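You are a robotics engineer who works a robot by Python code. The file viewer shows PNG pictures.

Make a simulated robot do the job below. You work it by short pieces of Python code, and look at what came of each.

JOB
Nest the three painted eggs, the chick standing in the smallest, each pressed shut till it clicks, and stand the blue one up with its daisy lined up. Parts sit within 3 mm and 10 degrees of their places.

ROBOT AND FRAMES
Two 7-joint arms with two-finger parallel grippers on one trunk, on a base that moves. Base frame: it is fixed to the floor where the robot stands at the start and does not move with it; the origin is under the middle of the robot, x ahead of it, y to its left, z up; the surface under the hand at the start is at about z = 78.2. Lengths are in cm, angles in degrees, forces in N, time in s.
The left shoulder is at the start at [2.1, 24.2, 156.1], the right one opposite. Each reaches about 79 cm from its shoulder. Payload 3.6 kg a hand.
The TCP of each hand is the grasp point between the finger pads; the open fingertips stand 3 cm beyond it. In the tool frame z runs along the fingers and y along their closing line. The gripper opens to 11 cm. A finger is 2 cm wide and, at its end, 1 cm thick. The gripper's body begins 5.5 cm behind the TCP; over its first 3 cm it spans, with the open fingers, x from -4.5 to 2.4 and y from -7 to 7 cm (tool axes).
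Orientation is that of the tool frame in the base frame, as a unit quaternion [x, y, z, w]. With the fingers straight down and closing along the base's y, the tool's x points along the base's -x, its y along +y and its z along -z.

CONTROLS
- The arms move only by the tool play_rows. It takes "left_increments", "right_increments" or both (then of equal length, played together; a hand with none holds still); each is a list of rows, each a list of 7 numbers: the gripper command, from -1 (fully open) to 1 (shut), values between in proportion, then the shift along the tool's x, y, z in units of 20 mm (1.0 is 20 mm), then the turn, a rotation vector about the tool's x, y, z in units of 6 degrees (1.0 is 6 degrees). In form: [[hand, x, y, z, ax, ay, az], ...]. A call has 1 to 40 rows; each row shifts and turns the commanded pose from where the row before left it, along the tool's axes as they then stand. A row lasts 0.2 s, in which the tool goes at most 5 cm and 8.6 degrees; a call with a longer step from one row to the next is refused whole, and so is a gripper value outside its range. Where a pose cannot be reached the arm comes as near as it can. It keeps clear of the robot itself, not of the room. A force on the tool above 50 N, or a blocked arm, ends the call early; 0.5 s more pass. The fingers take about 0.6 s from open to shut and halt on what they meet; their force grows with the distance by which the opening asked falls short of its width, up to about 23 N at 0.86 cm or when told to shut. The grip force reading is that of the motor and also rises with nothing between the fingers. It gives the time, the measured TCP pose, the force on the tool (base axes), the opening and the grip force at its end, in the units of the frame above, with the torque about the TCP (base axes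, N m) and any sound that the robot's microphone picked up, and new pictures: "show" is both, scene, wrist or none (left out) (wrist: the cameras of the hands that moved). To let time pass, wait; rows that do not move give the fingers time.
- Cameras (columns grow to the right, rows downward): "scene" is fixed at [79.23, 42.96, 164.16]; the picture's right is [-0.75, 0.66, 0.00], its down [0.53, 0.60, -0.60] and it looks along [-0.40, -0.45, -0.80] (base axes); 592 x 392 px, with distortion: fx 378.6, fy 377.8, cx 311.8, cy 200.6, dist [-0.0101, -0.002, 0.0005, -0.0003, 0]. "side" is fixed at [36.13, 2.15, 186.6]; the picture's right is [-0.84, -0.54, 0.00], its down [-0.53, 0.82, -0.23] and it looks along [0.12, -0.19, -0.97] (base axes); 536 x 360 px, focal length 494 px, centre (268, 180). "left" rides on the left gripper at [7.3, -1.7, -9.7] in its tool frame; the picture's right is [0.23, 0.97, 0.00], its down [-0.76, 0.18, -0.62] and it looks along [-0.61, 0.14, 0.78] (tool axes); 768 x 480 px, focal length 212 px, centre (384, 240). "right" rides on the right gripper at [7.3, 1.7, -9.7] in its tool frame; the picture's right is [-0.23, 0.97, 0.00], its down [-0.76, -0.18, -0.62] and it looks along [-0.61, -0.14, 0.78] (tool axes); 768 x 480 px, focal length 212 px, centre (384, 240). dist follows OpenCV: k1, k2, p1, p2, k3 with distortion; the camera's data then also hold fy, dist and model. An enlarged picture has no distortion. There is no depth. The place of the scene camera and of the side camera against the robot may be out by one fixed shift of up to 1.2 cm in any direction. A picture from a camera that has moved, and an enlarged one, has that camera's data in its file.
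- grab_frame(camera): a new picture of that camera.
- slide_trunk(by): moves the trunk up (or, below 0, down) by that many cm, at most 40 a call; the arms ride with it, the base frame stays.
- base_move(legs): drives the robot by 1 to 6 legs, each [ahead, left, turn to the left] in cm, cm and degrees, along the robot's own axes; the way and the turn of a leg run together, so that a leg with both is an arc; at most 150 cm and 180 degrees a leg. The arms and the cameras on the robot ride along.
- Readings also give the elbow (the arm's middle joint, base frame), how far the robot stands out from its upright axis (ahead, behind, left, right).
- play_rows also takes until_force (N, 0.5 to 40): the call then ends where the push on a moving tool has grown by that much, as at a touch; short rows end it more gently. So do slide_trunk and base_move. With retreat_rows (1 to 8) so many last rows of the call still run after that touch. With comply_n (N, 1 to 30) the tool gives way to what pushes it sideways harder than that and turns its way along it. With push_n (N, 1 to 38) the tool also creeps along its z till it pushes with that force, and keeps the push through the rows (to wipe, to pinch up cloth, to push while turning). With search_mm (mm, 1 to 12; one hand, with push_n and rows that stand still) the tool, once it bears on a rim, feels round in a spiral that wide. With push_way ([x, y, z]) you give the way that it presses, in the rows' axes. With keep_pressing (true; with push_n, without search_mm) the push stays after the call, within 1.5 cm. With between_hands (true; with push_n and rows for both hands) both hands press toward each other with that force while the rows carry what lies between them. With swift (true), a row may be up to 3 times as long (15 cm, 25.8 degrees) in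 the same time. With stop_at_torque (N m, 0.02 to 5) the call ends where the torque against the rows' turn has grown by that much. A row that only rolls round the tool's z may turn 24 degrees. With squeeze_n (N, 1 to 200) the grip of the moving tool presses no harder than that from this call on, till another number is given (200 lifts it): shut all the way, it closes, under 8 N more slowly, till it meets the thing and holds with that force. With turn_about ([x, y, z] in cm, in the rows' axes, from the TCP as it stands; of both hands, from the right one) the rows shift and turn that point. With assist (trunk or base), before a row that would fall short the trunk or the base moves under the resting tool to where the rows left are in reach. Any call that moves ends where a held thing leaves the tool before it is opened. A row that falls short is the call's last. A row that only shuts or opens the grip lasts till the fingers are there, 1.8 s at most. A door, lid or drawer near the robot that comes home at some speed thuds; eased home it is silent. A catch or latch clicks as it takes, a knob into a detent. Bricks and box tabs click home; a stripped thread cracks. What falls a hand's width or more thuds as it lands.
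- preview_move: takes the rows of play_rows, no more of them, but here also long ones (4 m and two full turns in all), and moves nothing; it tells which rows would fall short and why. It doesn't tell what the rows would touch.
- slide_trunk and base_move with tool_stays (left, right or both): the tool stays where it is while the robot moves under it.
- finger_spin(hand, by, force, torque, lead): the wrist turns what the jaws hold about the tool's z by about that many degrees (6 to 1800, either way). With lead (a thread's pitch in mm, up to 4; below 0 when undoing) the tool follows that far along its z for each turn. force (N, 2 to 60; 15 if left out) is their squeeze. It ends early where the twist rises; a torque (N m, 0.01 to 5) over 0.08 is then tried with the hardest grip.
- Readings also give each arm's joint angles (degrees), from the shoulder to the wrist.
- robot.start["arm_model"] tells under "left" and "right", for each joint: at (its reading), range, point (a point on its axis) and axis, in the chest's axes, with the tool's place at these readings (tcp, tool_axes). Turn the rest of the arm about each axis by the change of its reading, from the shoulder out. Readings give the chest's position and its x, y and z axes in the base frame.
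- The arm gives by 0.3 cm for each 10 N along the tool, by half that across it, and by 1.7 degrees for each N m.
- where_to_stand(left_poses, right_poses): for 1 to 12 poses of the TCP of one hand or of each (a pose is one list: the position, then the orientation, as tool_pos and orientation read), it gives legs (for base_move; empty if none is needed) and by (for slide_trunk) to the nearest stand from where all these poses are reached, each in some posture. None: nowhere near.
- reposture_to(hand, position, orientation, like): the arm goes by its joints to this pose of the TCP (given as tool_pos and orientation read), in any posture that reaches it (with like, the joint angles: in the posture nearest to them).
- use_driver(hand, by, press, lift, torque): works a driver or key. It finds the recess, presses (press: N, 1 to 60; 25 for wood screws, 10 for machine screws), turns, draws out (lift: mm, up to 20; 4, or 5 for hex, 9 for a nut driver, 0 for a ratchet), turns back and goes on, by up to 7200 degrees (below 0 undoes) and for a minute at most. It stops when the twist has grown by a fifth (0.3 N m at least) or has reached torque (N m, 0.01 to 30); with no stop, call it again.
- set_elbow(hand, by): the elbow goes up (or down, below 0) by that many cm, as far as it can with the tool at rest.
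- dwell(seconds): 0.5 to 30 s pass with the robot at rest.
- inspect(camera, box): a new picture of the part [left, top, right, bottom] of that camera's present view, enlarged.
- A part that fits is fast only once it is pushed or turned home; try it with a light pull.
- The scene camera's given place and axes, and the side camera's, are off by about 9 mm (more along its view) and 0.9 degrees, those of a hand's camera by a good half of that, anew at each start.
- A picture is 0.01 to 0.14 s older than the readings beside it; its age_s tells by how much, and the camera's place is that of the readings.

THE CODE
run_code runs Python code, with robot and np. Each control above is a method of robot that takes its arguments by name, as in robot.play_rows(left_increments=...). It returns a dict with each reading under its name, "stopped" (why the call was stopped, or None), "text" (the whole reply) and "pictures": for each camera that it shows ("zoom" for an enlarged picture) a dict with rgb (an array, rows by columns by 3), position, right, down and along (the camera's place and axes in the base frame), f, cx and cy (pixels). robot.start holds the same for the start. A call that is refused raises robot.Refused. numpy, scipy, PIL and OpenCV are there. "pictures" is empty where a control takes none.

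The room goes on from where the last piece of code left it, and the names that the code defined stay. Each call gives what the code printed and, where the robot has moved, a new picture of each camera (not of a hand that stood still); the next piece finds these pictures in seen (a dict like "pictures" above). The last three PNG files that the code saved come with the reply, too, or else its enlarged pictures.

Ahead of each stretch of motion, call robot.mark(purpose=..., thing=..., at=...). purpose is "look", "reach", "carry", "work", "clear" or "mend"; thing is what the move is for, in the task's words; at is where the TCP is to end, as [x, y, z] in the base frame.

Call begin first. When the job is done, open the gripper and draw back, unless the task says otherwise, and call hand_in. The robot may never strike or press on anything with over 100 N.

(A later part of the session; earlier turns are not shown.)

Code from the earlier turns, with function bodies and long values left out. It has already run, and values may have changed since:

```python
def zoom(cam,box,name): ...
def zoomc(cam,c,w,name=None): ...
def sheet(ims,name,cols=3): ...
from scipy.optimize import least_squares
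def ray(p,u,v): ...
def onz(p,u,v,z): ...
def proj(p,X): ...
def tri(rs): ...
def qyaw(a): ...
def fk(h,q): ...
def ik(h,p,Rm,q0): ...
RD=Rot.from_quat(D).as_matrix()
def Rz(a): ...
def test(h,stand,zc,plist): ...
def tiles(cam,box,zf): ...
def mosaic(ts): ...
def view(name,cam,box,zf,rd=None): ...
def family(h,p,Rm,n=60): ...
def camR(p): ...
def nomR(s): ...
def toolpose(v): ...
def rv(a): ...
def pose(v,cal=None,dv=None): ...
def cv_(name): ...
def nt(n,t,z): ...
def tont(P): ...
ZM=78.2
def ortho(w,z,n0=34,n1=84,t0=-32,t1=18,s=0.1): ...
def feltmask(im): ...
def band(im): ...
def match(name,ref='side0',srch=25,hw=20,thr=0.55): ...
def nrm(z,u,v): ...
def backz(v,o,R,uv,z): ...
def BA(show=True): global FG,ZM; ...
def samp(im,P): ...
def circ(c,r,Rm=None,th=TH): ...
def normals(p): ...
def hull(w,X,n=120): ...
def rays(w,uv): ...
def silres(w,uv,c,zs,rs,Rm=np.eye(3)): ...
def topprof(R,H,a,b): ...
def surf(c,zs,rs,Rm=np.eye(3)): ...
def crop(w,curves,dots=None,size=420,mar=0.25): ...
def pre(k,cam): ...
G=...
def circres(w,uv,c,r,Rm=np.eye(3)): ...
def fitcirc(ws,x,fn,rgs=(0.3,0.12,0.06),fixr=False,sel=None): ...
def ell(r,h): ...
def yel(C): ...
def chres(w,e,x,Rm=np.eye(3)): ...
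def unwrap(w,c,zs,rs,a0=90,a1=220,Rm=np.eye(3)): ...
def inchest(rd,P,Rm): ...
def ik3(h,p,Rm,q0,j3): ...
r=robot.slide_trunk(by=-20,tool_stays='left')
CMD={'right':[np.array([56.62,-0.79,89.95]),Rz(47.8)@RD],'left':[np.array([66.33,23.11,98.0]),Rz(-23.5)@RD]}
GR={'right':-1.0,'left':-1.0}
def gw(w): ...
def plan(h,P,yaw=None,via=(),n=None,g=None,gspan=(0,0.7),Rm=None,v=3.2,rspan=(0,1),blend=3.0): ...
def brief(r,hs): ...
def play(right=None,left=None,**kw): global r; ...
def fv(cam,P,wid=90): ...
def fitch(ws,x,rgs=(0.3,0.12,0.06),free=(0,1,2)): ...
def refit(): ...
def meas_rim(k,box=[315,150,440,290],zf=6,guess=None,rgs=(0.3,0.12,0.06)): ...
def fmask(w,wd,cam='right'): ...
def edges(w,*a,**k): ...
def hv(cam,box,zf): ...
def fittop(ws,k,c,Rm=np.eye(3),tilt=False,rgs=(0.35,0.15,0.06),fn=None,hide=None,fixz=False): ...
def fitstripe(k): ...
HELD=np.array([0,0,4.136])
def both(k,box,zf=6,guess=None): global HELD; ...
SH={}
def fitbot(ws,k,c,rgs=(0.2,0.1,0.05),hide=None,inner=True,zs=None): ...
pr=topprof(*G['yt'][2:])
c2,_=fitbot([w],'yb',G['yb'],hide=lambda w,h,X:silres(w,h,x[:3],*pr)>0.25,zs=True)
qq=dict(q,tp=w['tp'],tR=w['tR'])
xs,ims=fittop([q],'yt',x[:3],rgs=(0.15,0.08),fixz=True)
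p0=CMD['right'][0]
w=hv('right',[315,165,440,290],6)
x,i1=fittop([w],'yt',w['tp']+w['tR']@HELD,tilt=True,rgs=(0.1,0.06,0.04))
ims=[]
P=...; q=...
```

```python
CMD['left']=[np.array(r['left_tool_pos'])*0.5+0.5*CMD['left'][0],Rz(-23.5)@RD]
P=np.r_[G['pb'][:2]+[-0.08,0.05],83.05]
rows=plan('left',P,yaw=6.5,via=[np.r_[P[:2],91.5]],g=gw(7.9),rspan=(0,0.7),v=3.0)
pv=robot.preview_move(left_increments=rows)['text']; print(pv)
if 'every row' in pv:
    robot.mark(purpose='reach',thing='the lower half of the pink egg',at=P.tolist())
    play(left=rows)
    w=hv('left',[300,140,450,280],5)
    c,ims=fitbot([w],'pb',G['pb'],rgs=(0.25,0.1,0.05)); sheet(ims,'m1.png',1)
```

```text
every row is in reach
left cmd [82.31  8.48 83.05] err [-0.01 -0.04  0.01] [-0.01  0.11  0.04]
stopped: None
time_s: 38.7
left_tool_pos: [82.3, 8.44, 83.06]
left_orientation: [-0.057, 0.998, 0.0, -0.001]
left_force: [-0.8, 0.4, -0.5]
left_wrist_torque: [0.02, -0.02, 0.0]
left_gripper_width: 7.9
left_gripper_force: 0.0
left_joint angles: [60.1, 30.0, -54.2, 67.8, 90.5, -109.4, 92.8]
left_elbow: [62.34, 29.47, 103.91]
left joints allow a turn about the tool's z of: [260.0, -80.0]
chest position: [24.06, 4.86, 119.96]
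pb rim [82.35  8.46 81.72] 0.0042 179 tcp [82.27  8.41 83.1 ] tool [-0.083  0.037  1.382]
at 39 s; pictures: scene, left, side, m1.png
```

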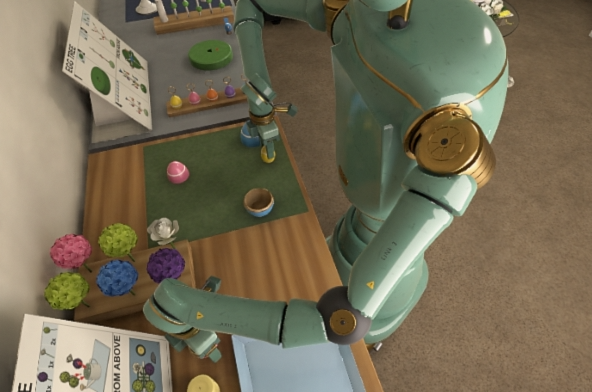

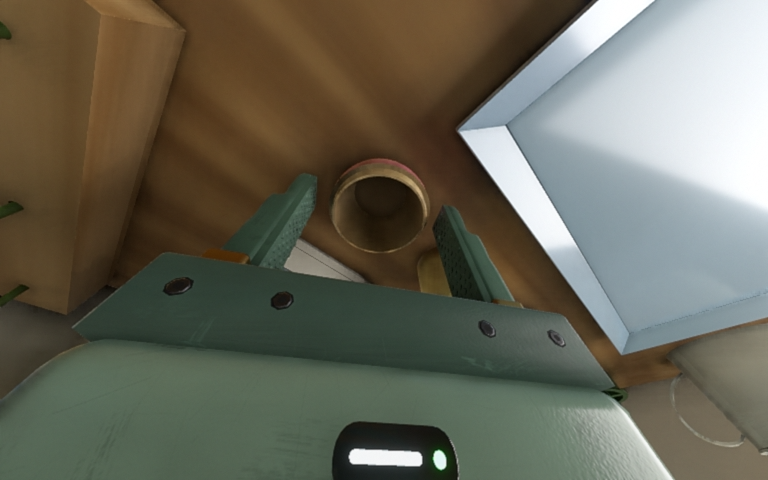

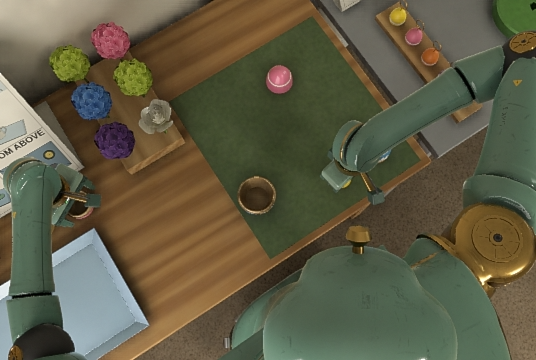

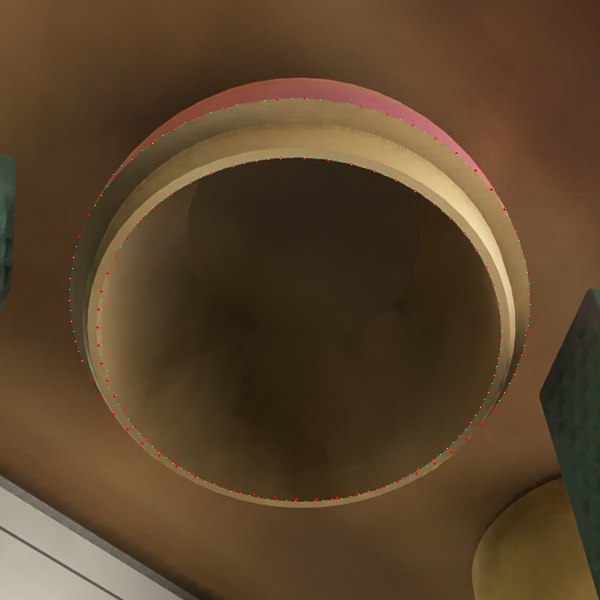

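```python
play(left=[[1,0,0,0,0,0,0]],squeeze_n=10)
p0=CMD['left'][0]; P=nt(62,4,84.2)
rows=plan('left',P,yaw=-40,via=[np.r_[p0[:2],89.5],nt(59,37,90),nt(62,4,89.5)],rspan=(0.2,0.9),v=3.4,blend=5)
pv=robot.preview_move(left_increments=rows)['text']; print(len(rows),pv)
if 'every row' in pv and 5.7<r['left_gripper_width']<6.3:
    robot.mark(purpose='carry',thing='the lower half of the pink egg',at=nt(62,4,83.25).tolist())
    play(left=rows)
    w=hv('left',[300,140,450,280],5)
    c,ims=fitbot([w],'pb',w['tp']+w['tR']@[-0.08,0,1.38],rgs=(0.2,0.1,0.05)); sheet(ims,'m1.png',1)
```

```text
left cmd [82.31  8.48 83.05] err [-0.04 -0.05  0.03] [-0.13  0.22  0.04]
stopped: None
time_s: 40.3
left_tool_pos: [82.27, 8.43, 83.08]
left_orientation: [-0.057, 0.998, -0.001, -0.002]
left_force: [0.1, 0.5, 1.2]
left_mean force: [-0.01, -0.07, 0.21]
left_wrist_torque: [-0.03, 0.02, -0.01]
left_gripper_width: 6.1
left_gripper_force: 8.3
left_joint angles: [60.1, 29.9, -54.2, 67.7, 90.7, -109.5, 92.8]
left_elbow: [62.34, 29.47, 103.91]
left joints allow a turn about the tool's z of: [260.0, -80.0]
chest position: [24.04, 4.86, 119.96]
23 every row is in reach
left cmd [ 58.45 -21.05  84.2 ] err [-0.14 -0.28 -0.07] [0.29 0.14 0.01]
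stopped: None
time_s: 46.1
left_tool_pos: [58.31, -21.33, 84.13]
left_orientation: [0.342, 0.94, 0.002, -0.002]
left_force: [-0.7, -0.1, 0.1]
left_wrist_torque: [-0.02, -0.01, -0.01]
left_gripper_width: 6.1
left_gripper_force: 7.9
left_joint angles: [63.0, -12.8, -69.3, 58.5, 84.4, -114.6, 84.9]
left_elbow: [54.79, 7.26, 103.58]
left joints allow a turn about the tool's z of: [250.0, -90.0]
chest position: [24.04, 4.84, 119.97]
pb rim [ 58.35 -21.36  82.83] 0.0045 134 tcp [ 58.26 -21.28  84.23] tool [-0.127 -0.009  1.4  ]
at 46 s; pictures: scene, left, side, m1.png
```

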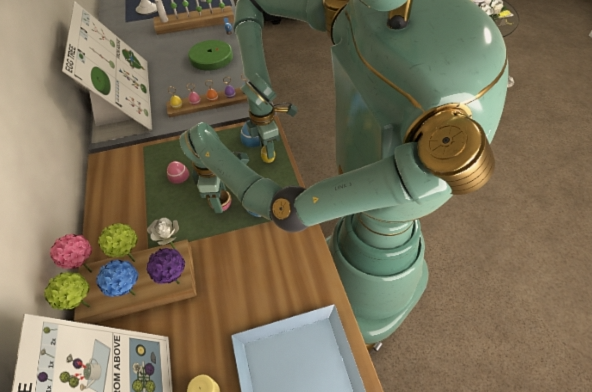

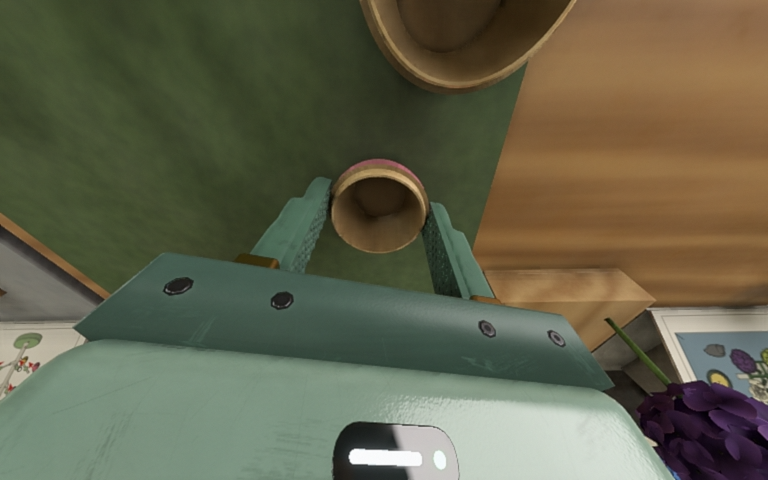

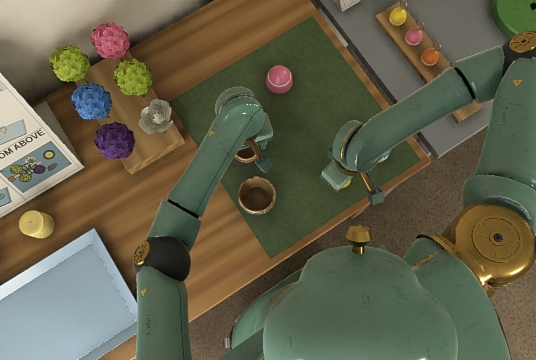

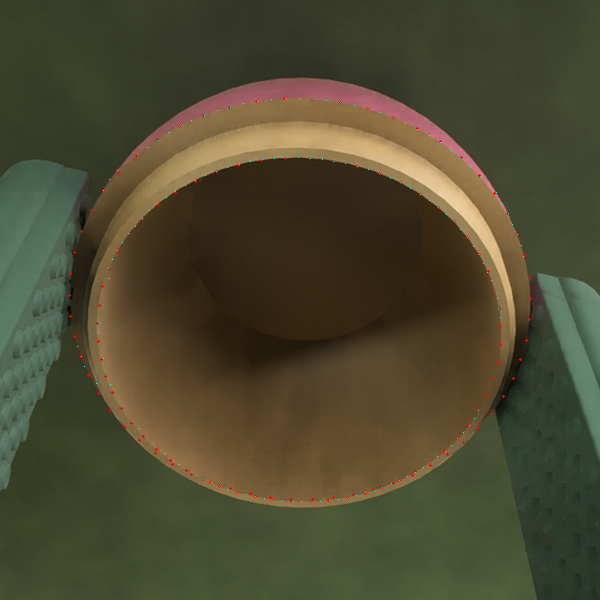

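```python
p0=CMD['left'][0]
play(left=plan('left',p0+[0,0,-1.08],n=4),until_force=3)
if r['stopped']: CMD['left'][0]=np.array(r['left_tool_pos'])
if r['left_tool_pos'][2]<83.45:
    P=nt(51,44,92.5)
    robot.mark(purpose='clear',thing='the lower half of the pink egg',at=P.tolist())
    GR['left']=gw(8.0); p0=CMD['left'][0]
    play(left=[[gw(8.0),0,0,0,0,0,0]]+plan('left',P,yaw=-30,via=[np.r_[p0[:2],90.5]],rspan=(0.2,1),v=3.6))
    ws=[fv('scene',nt(62,4,81),60),fv('side',nt(62,4,81),60)]
    c,ims=fitbot(ws,'pb',[58.35,-21.33,81.87],rgs=(0.3,0.1,0.06)); G['pb'][:3]=c; print(c[2]-ZM); sheet(ims,'m1.png',2)
```

```text
left cmd [ 58.45 -21.05  83.12] err [-0.12 -0.26  0.27] [0.29 0.14 0.01]
stopped: stopped in row 4 (left hand): the force on the tool changed by as much as was asked; the commanded pose now lies on the row's line, as far along as the tool got
time_s: 47.5
left_tool_pos: [58.33, -21.31, 83.39]
left_orientation: [0.342, 0.94, 0.002, -0.002]
left_force: [1.2, -1.2, 1.3]
left_wrist_torque: [-0.08, -0.01, 0.0]
left_gripper_width: 6.1
left_gripper_force: 7.8
left_joint angles: [62.5, -13.2, -69.6, 56.8, 83.0, -112.7, 83.2]
left_elbow: [54.39, 7.43, 103.25]
left joints allow a turn about the tool's z of: [250.0, -90.0]
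chest position: [24.04, 4.84, 119.97]
stopped in row 4 (left hand): the force on the tool changed by as much as was asked; the commanded pose now lies on the row's line, as far along as the tool got
left cmd [64.32 20.01 92.5 ] err [-0.04  0.13 -0.05] [-0.03 -0.11 -0.27]
stopped: None
time_s: 52.2
left_tool_pos: [64.28, 20.14, 92.45]
left_orientation: [0.261, 0.965, 0.0, 0.001]
left_force: [0.3, 0.4, 0.5]
left_wrist_torque: [-0.02, 0.01, -0.01]
left_gripper_width: 8.03
left_gripper_force: 0.0
left_joint angles: [44.9, 67.3, -47.8, 130.4, 110.2, -117.2, 87.6]
left_elbow: [55.98, 47.68, 110.09]
left joints allow a turn about the tool's z of: [280.0, -80.0]
chest position: [24.03, 4.89, 120.12]
pb rim [ 58.48 -21.38  81.89] 0.0067 431
3.713743095913614
at 52 s; pictures: scene, left, side, m1.png
```

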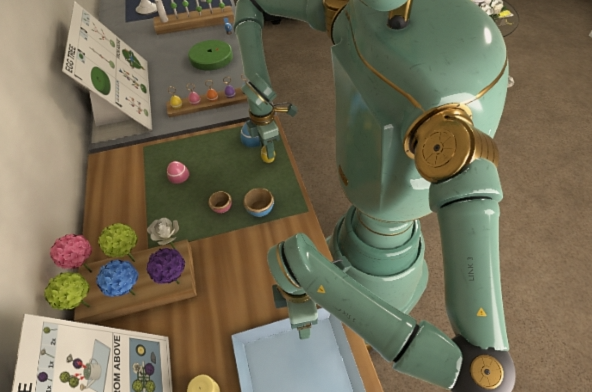

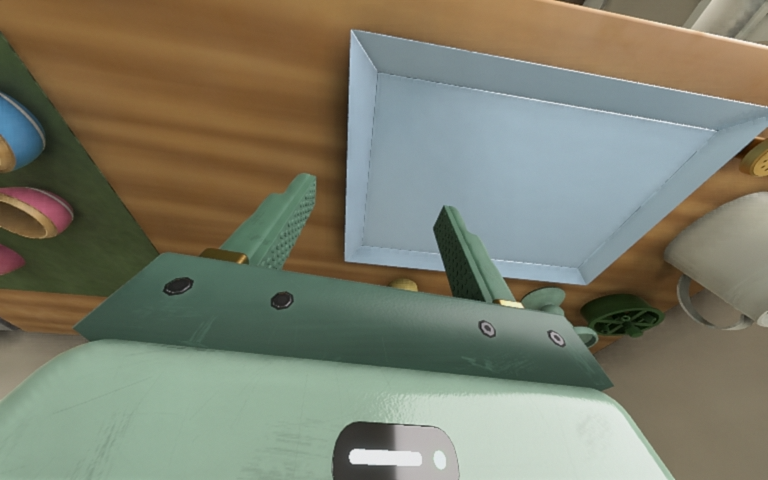

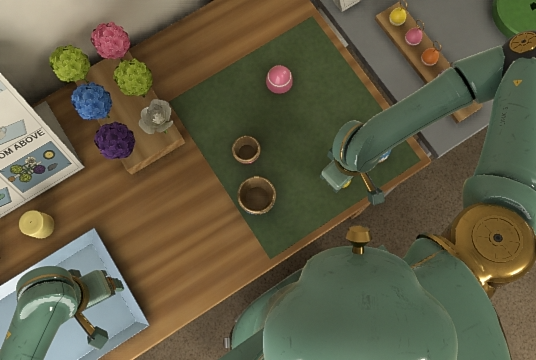

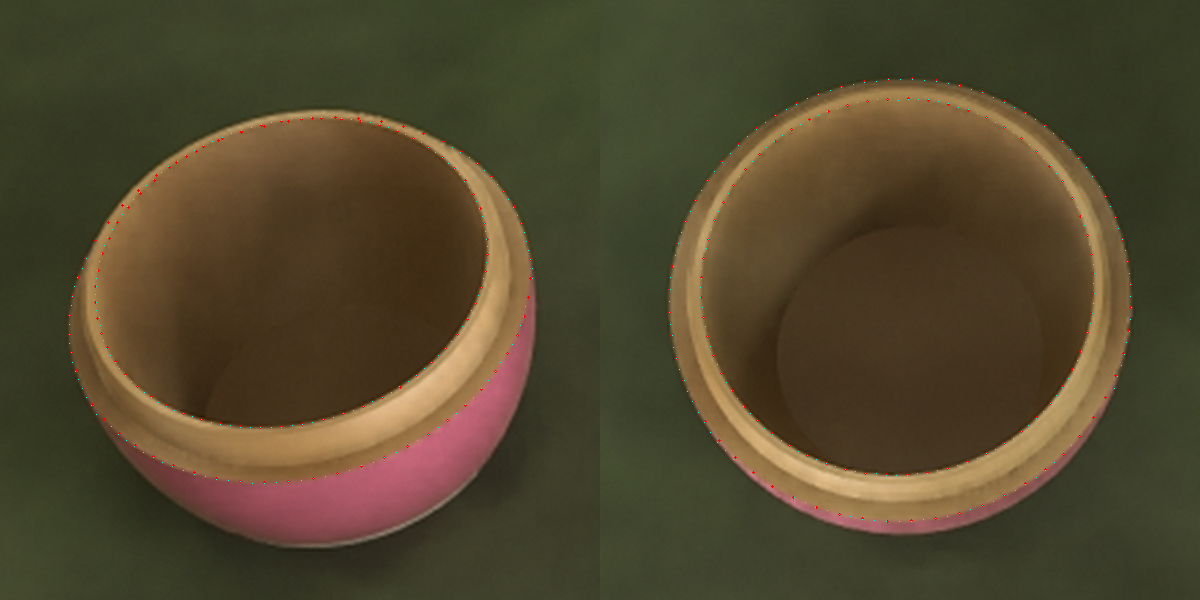

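```python
p0=CMD['right'][0]
robot.mark(purpose='work',thing='the yellow egg',at=(p0+[0,0,1.2]).tolist())
play(right=plan('right',p0+[0,0,1.2],n=3))
w=hv('right',[315,165,440,290],6); q=fv('scene',G['yb'][:3],50)
x,i1=fittop([w],'yt',w['tp']+w['tR']@HELD,tilt=True,rgs=(0.1,0.06,0.04))
sheet([w['rgb'],q['rgb']],'m1.png',2)
```

```text
right cmd [ 37.36 -27.09  85.68] err [-0.03 -0.05  0.13] [ 0.11 -0.01  0.07]
stopped: None
time_s: 53.2
right_tool_pos: [37.33, -27.14, 85.81]
right_orientation: [0.13, 0.992, 0.001, 0.0]
right_force: [-0.4, 0.0, 0.1]
right_wrist_torque: [0.0, 0.03, 0.0]
right_gripper_width: 3.89
right_gripper_force: 14.6
right_joint angles: [90.6, 60.3, -119.1, 137.0, 83.9, -82.3, 98.0]
right_elbow: [21.93, -48.61, 116.4]
right joints allow a turn about the tool's z of: [70.0, -270.0]
chest position: [24.04, 4.9, 120.12]
yt [ 37.44 -27.17  81.63  -0.15   0.08] 0.0041 198 tcp [ 37.43 -27.17  85.77] tool [-0.009 -0.011  4.142] axis in tool deg [0.1 0.2]
at 53 s; pictures: scene, right, side, m1.png
```

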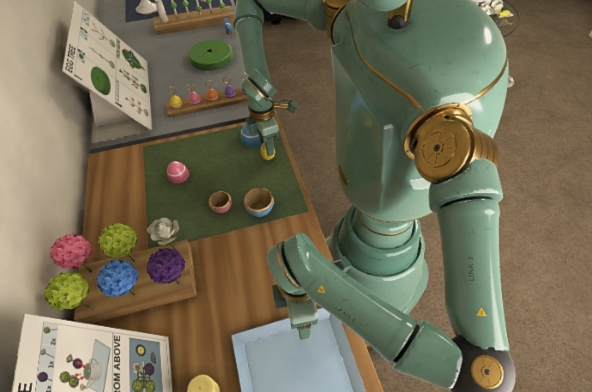

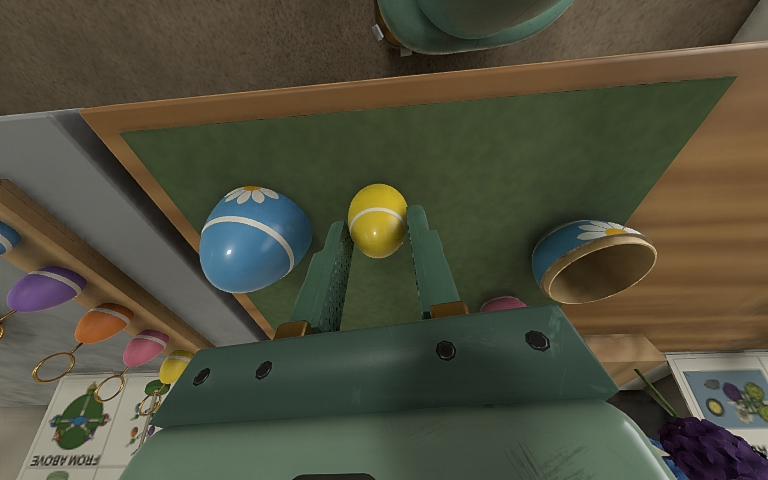

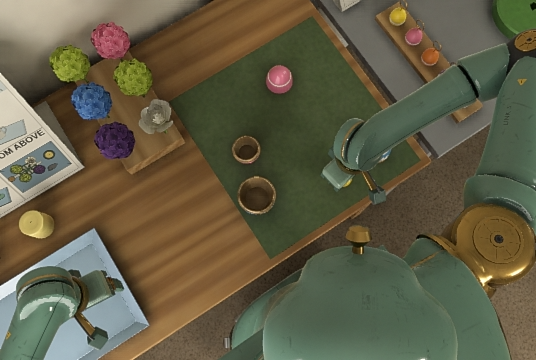

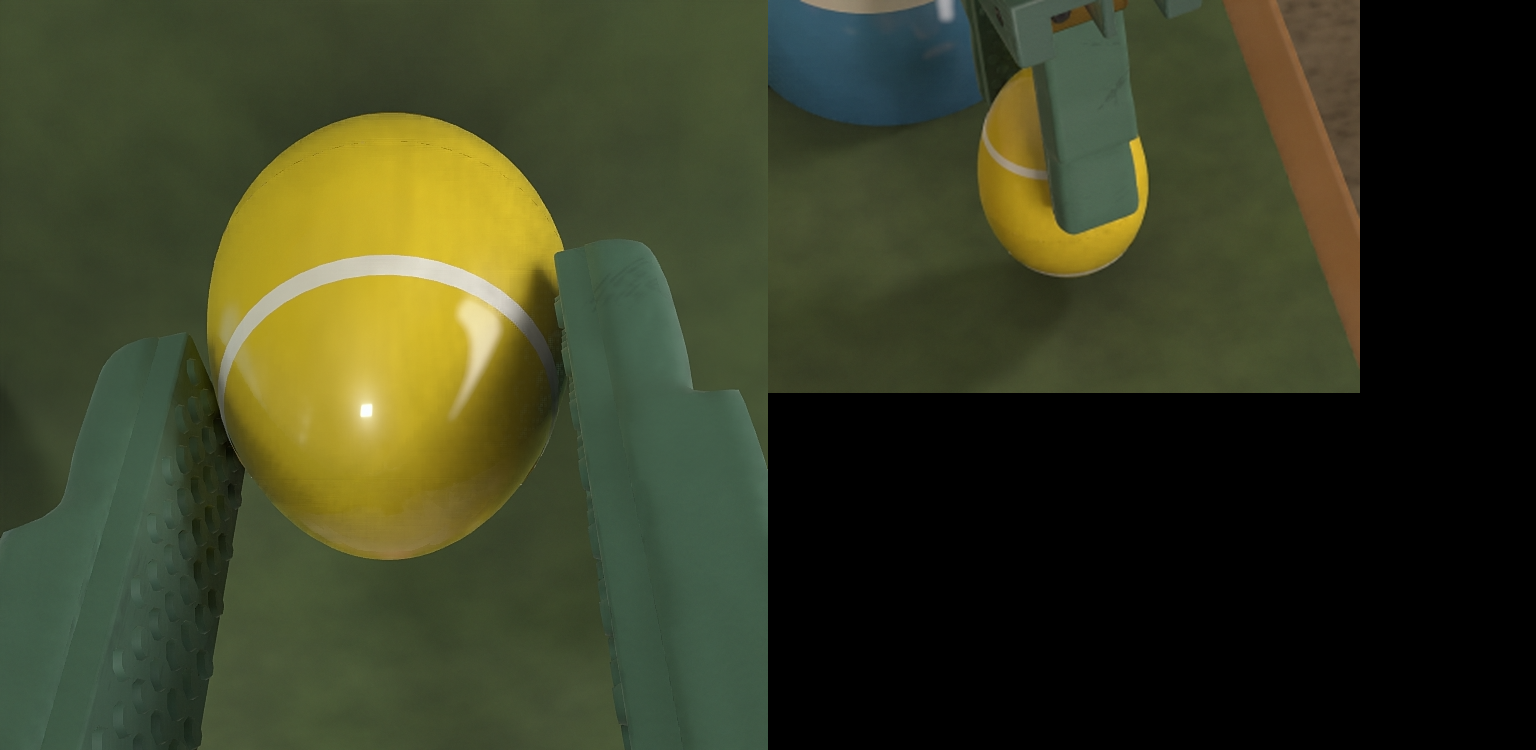

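```python
p0=CMD['right'][0]; P=np.r_[G['pb'][:2]+[-0.18,0.03],88.6]
robot.mark(purpose='carry',thing='the yellow egg',at=np.r_[G['pb'][:2],84.9].tolist())
play(right=plan('right',P,via=[np.r_[p0[:2]+[3,0.8],90],np.r_[P[:2],90]],v=2.4))
def both2(kt,kb,box,zf=6):
    global HELD
    w=hv('right',box,zf)
    x,i1=fittop([w],kt,w['tp']+w['tR']@HELD,tilt=True,rgs=(0.1,0.06,0.04))
    HELD=w['tR'].T@(x[:3]-w['tp']); Rm=rv([x[3],x[4],0]); zs,rs=topprof(*G[kt][2:]); R=G[kt][2]
    zb=np.linspace(-R,0,20); pr=(np.r_[zb,zs],np.r_[R*np.sqrt(1-(zb/(1.3*R))**2),rs])
    c,i2=fitbot([w],kb,G[kb],hide=lambda w,h,X:(silres(w,h,x[:3],*pr,Rm)>0.25)|((((X-x[:3])@w['tR'][:,0])>0.8)&(X[:,2]>x[2]-0.2)))
    d=c-x[:3]; print('rim - seam (base)',d.round(3))
    sheet(i1+i2,'m1.png',2); return d,w,x,c
d,w,x,c=both2('yt','pb',[315,140,440,290])
```

```text
right cmd [ 58.3  -21.35  88.6 ] err [-0.01 -0.16  0.01] [ 0.11 -0.01  0.07]
stopped: None
time_s: 56.5
right_tool_pos: [58.29, -21.51, 88.61]
right_orientation: [0.13, 0.992, 0.001, 0.0]
right_force: [-0.5, -0.3, -1.1]
right_wrist_torque: [0.02, -0.02, 0.0]
right_gripper_width: 3.89
right_gripper_force: 14.9
right_joint angles: [94.3, 26.4, -107.6, 97.7, 108.7, -84.8, 88.6]
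right_elbow: [38.3, -40.16, 117.14]
right joints allow a turn about the tool's z of: [100.0, -270.0]
chest position: [24.04, 4.9, 120.12]
yt [ 58.35 -21.51  84.51   0.07   0.17] 0.004 197 tcp [ 58.35 -21.52  88.65] tool [ 0.001 -0.005  4.14 ] axis in tool deg [-0.1  0.1]
pb rim [ 58.46 -21.43  81.87] 0.0049 128 tcp [ 58.35 -21.52  88.65] tool [-0.095  0.091  6.774]
rim - seam (base) [ 0.116  0.076 -2.633]
at 57 s; pictures: scene, right, side, m1.png
```

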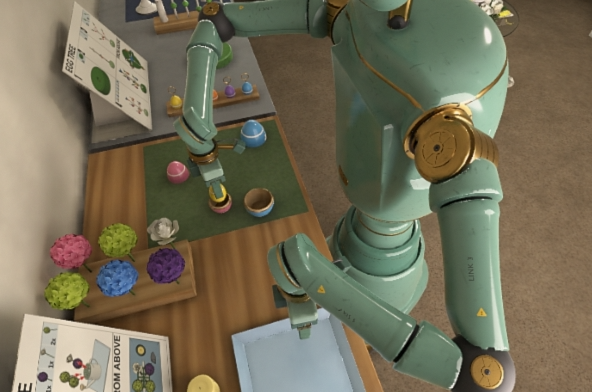

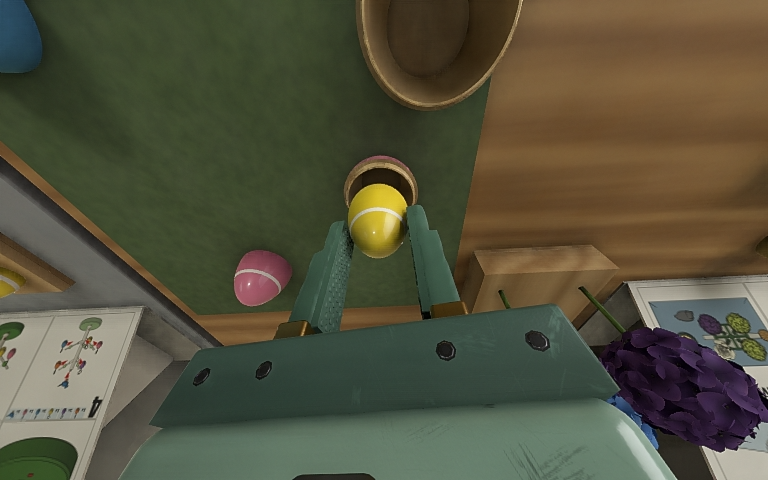

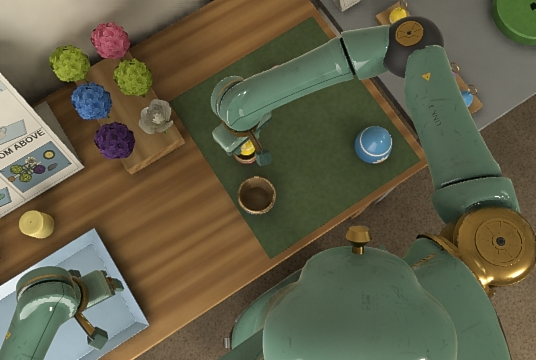

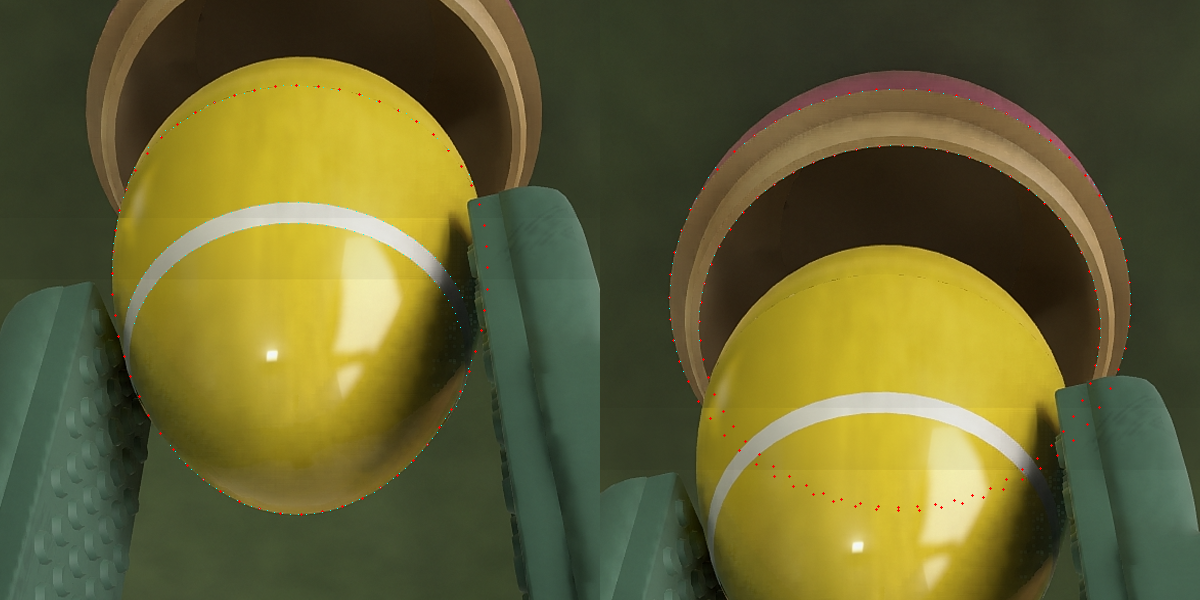

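```python
p0=CMD['right'][0]; P=p0+[0.116,0.076,-3.72]
play(right=plan('right',P,via=[p0+[0.116,0.076,-0.6]],n=9),until_force=3)
d,w,x,c=both2('yt','pb',[315,150,440,290])
```

```text
right cmd [ 58.41 -21.27  84.88] err [ 0.1  -0.01  0.13] [ 0.11 -0.01  0.07]
stopped: stopped in row 9 (right hand): the force on the tool changed by as much as was asked; the commanded pose now lies on the row's line, as far along as the tool got
time_s: 59.3
right_tool_pos: [58.51, -21.28, 85.01]
right_orientation: [0.13, 0.992, 0.001, 0.0]
right_force: [0.2, -0.6, -0.9]
right_wrist_torque: [0.0, -0.02, -0.03]
right_gripper_width: 3.89
right_gripper_force: 15.0
right_joint angles: [89.8, 24.8, -108.3, 93.9, 104.1, -81.8, 86.8]
right_elbow: [38.51, -39.19, 114.4]
right joints allow a turn about the tool's z of: [90.0, -260.0]
chest position: [24.04, 4.9, 120.12]
stopped in row 9 (right hand): the force on the tool changed by as much as was asked; the commanded pose now lies on the row's line, as far along as the tool got
yt [ 58.52 -21.26  80.86   0.93   0.97] 0.0063 194 tcp [ 58.59 -21.32  84.96] tool [0.074 0.035 4.102] axis in tool deg [-1.1 -0.6]
pb rim [ 58.48 -21.4   81.82] 0.0035 96 tcp [ 58.59 -21.32  84.96] tool [ 0.076 -0.111  3.144]
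rim - seam (base) [-0.039 -0.142  0.958]
at 59 s; pictures: scene, right, side, m1.png
```

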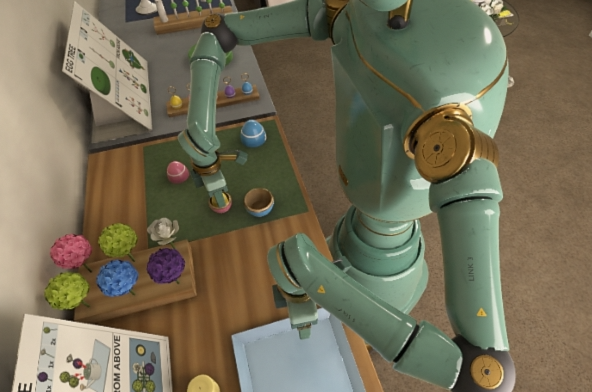

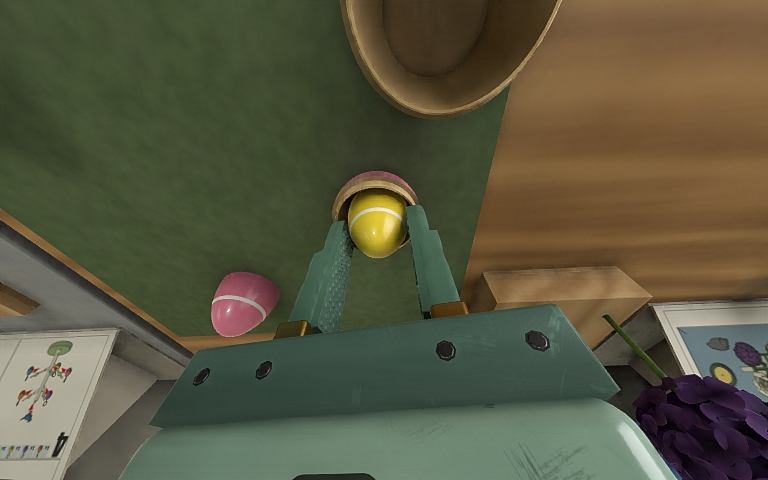

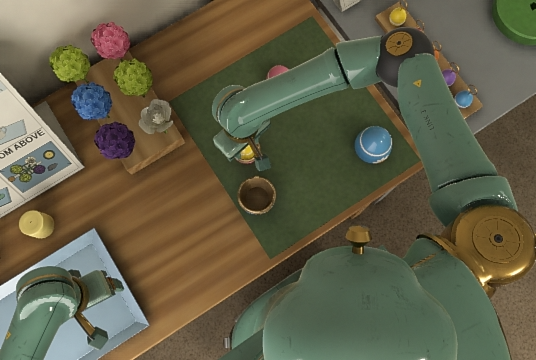

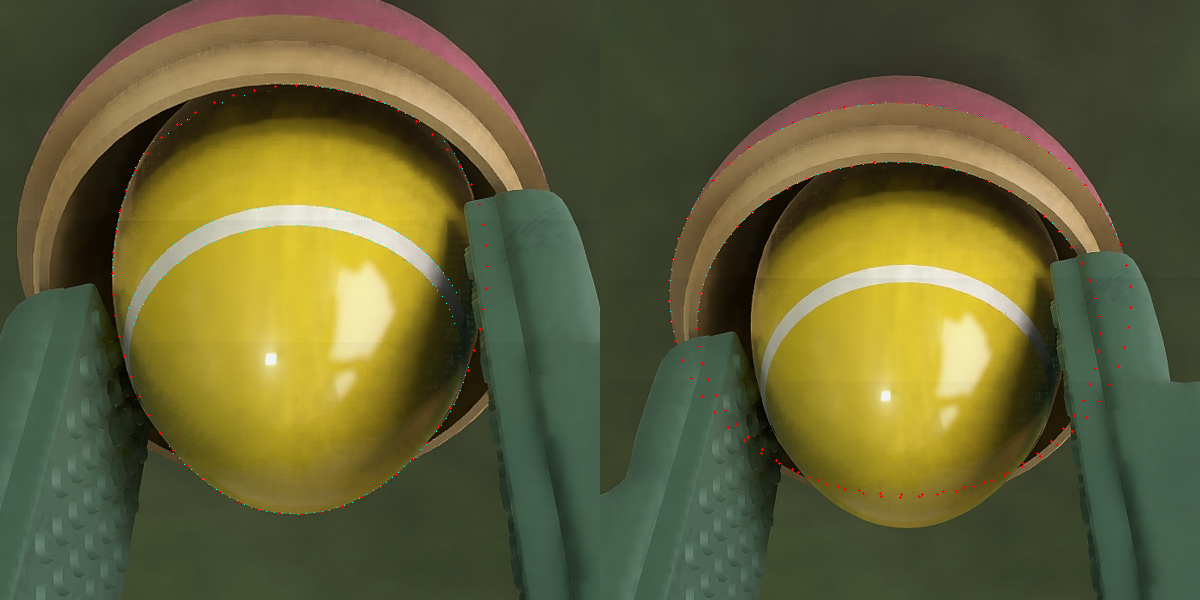

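```python
CMD['right'][0]=CMD['right'][0]+[0,0,0.08]
p0=CMD['right'][0]; P=np.r_[G['pt'][:2]+[-0.12,0.1],ZM+1.2+2.96]
robot.mark(purpose='clear',thing='the yellow egg',at=np.r_[p0[:2],89.5].tolist())
play(right=[[gw(5.6),0,0,0,0,0,0]])
robot.mark(purpose='reach',thing='the top of the pink egg',at=P.tolist())
play(right=plan('right',P,via=[np.r_[p0[:2],90.2],np.r_[P[:2],90]],g=gw(8.0),gspan=(0.2,0.6),blend=2.2))
w=hv('right',[315,160,440,310],6)
x,ims=fittop([w],'pt',np.r_[G['pt'][:2],ZM])
ws=[fv('scene',G['pb'][:3],60),fv('side',G['pb'][:3],60)]
xy=np.r_[G['pb'][:2]+[0.1,0.08],80.85]; pr=topprof(*G['yt'][2:])
c,i2=fitbot(ws,'pb',G['pb'],rgs=(0.12,0.06),hide=lambda q,h,X:silres(q,h,xy,*pr)>0.2)
xe,i3=fittop(ws,'yt',xy,rgs=(0.2,0.1,0.06),hide=lambda q,h:(abs(circres(q,h,c,2.75))>0.3)&((circres(q,h,c,2.6)<0)|(h[:,1]<proj(q,c)[1])),fn=yel)
print('yellow in pink',(xe[:3]-c).round(2)); G['pb'][:2]=c[:2]
sheet(ims+i3,'m1.png',3)
```

```text
right cmd [ 58.41 -21.27  84.96] err [0.01 0.08 0.04] [ 0.11 -0.01  0.07]
stopped: None
time_s: 59.8
right_tool_pos: [58.42, -21.19, 85.0]
right_orientation: [0.13, 0.992, 0.001, 0.0]
right_force: [0.0, 0.6, -0.6]
right_mean force: [-0.05, -0.08, 0.41]
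right_wrist_torque: [-0.02, -0.01, 0.01]
right_gripper_width: 5.61
right_gripper_force: 0.1
right_joint angles: [89.7, 24.7, -108.3, 94.0, 104.1, -81.8, 86.9]
right_elbow: [38.72, -39.37, 114.76]
right joints allow a turn about the tool's z of: [90.0, -260.0]
chest position: [24.05, 4.9, 120.12]
right cmd [ 61.56 -40.06  82.33] err [ 0.2  -0.13  0.05] [ 0.34 -0.04  0.3 ]
stopped: None
time_s: 63.2
right_tool_pos: [61.76, -40.19, 82.38]
right_orientation: [0.128, 0.992, 0.003, 0.0]
right_force: [-0.9, -0.7, 0.2]
right_wrist_torque: [0.0, 0.0, 0.01]
right_gripper_width: 7.84
right_gripper_force: 0.1
right_joint angles: [83.1, 32.8, -100.1, 64.7, 109.5, -80.8, 47.9]
right_elbow: [34.8, -42.3, 112.25]
right joints allow a turn about the tool's z of: [130.0, -220.0]
chest position: [24.05, 4.89, 120.12]
pt [ 61.67 -40.12  78.13   0.     0.  ] 0.0032 259 tcp [ 61.8  -40.12  82.36] tool [ 0.124 -0.056  4.224] axis in tool deg [0.  0.3]
pb rim [ 58.47 -21.38  81.87] 0.0054 348
yt [ 58.57 -21.3   80.87   0.     0.  ] 0.0044 365
yellow in pink [ 0.09  0.08 -1.  ]
at 63 s; pictures: scene, right, side, m1.png
```

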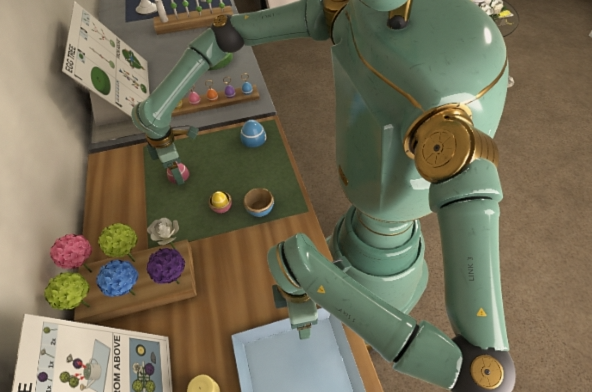

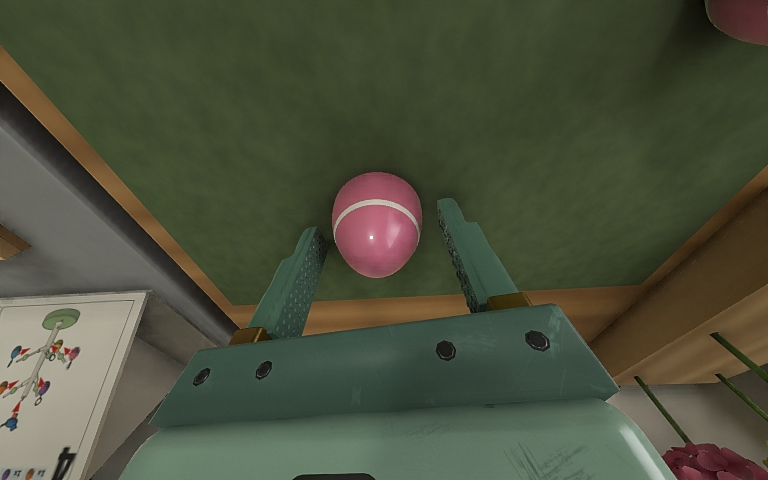

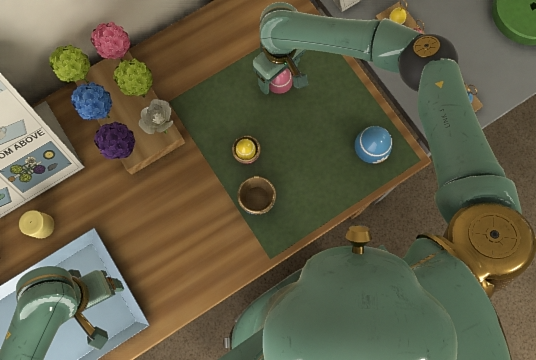

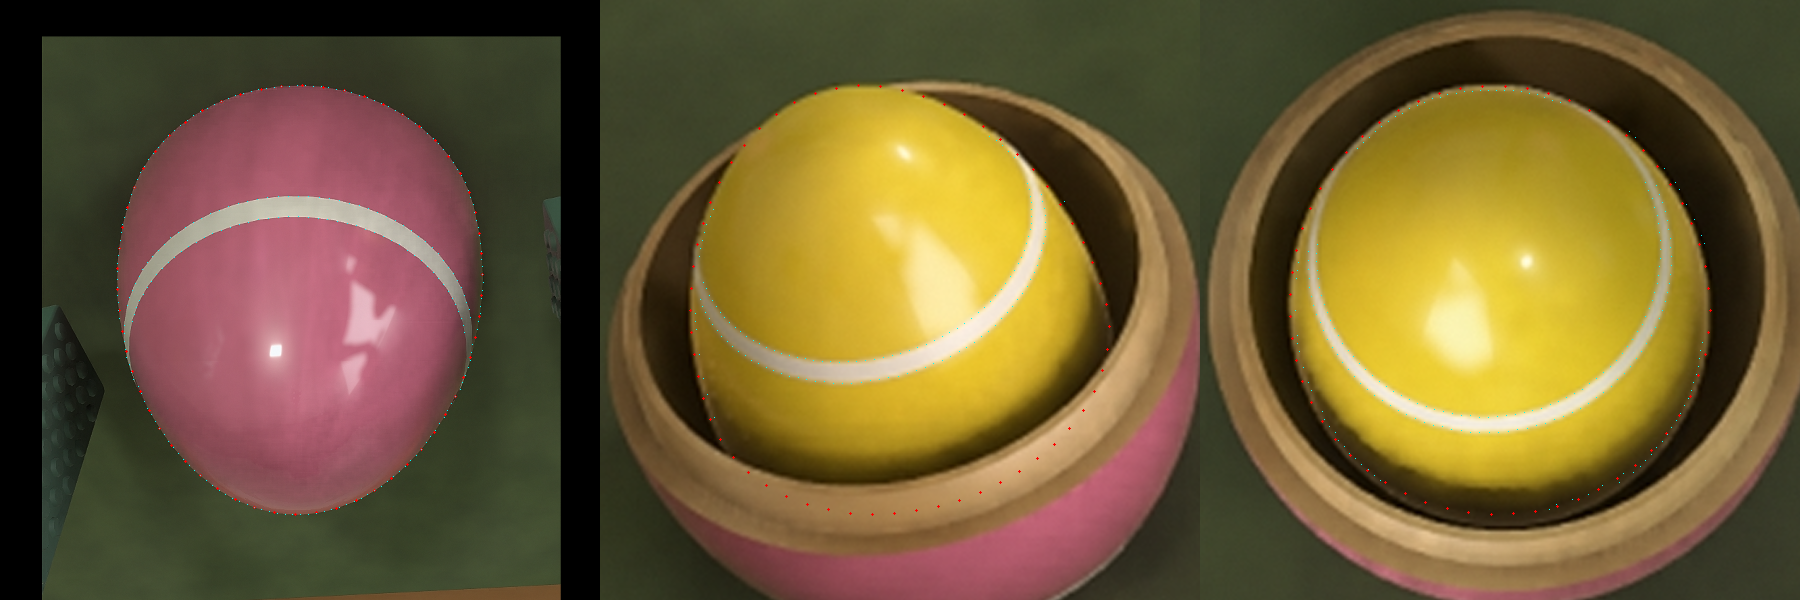

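```python
play(right=[[gw(7.1),0.05,-0.02,0,0,0,0],[1,0,0,0,0,0,0]],squeeze_n=16)
w=hv('right',[315,160,440,310],6)
x,ims=fittop([w],'pt',np.r_[G['pt'][:2],ZM],tilt=True); HELD=w['tR'].T@(x[:3]-w['tp'])
if 5.6<r['right_gripper_width']<6.2:
    p0=CMD['right'][0]; P=np.r_[G['pb'][:2]+[-0.1,0.02],82.85+HELD[2]]
    robot.mark(purpose='carry',thing='the top of the pink egg',at=np.r_[G['pb'][:2],86.1].tolist())
    play(right=plan('right',P,via=[np.r_[p0[:2]+[-0.3,2],91.5],np.r_[P[:2],91.5]],v=2.8,blend=2.5))
    def both(k,box,zf=6):
        global HELD
        w=hv('right',box,zf); kt,kb=k+'t',k+'b'
        x,i1=fittop([w],kt,w['tp']+w['tR']@HELD,tilt=True,rgs=(0.1,0.06,0.04))
        HELD=w['tR'].T@(x[:3]-w['tp']); Rm=rv([x[3],x[4],0]); pr=topprof(*G[kt][2:])
        c,i2=fitbot([w],kb,G[kb],rgs=(0.15,0.08,0.05),hide=lambda w,h,X:silres(w,h,x[:3],*pr,Rm)>0.2)
        c2,_=fitbot([w],kb,np.r_[c[:2],G[kb][2]],rgs=(0.1,0.05),hide=lambda w,h,X:silres(w,h,x[:3],*pr,Rm)>0.2,zs=True)
        d=c-x[:3]; print('rim - top (base)',d.round(3),(c2-x[:3]).round(3))
        q=fv('scene',x[:3],60); q['mask']=fmask(dict(q,tp=w['tp'],tR=w['tR']),r['right_gripper_width'])
        xs,i3=fittop([q],kt,x[:3],rgs=(0.15,0.08),fixz=True); print('scene',(G[kb][:2]-xs[:2]).round(3))
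        sheet(i1+i2+i3,'m1.png',3); return d,w,x,c
    d,w,x,c=both('p',[315,150,440,300])
```

```text
right cmd [ 61.45 -40.07  82.33] err [ 0.21 -0.01  0.02] [0.36 0.07 0.3 ]
stopped: None
time_s: 64.2
right_tool_pos: [61.66, -40.08, 82.35]
right_orientation: [0.128, 0.992, 0.003, -0.001]
right_force: [-0.5, -0.1, 0.8]
right_wrist_torque: [-0.03, 0.03, 0.0]
right_gripper_width: 5.86
right_gripper_force: 14.3
right_joint angles: [83.0, 33.0, -100.2, 64.9, 109.4, -80.8, 48.0]
right_elbow: [34.74, -41.93, 112.52]
right joints allow a turn about the tool's z of: [140.0, -220.0]
chest position: [24.04, 4.89, 120.12]
pt [ 61.74 -40.16  78.15   0.02  -0.05] 0.0028 224 tcp [ 61.71 -40.18  82.33] tool [-0.024 -0.011  4.186] axis in tool deg [0.1 0.3]
right cmd [ 58.37 -21.36  87.04] err [ 0.09 -0.06  0.02] [ 0.21 -0.14  0.18]
stopped: None
time_s: 67.9
right_tool_pos: [58.46, -21.42, 87.06]
right_orientation: [0.129, 0.992, 0.002, 0.001]
right_force: [0.2, -1.2, -0.2]
right_wrist_torque: [0.01, 0.01, 0.0]
right_gripper_width: 5.86
right_gripper_force: 14.5
right_joint angles: [91.4, 26.0, -106.8, 96.1, 106.3, -84.3, 87.8]
right_elbow: [38.21, -39.87, 115.83]
right joints allow a turn about the tool's z of: [100.0, -260.0]
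chest position: [24.03, 4.9, 120.17]
pt [ 58.49 -21.48  82.88  -0.07   0.05] 0.0038 216 tcp [ 58.48 -21.49  87.06] tool [-0.023 -0.008  4.186] axis in tool deg [0.1 0.3]
pb rim [ 58.43 -21.38  81.99] 0.0036 41 tcp [ 58.48 -21.49  87.06] tool [0.066 0.073 5.068]
pb rim [ 58.46 -21.39  81.89] 0.0045 40 tcp [ 58.48 -21.49  87.06] tool [0.03  0.065 5.174]
rim - top (base) [-0.066  0.105 -0.882] [-0.033  0.089 -0.988]
pt [ 58.49 -21.48  82.88   0.     0.  ] 0.0035 174
scene [-0.014  0.098]
at 68 s; pictures: scene, right, side, m1.png
```

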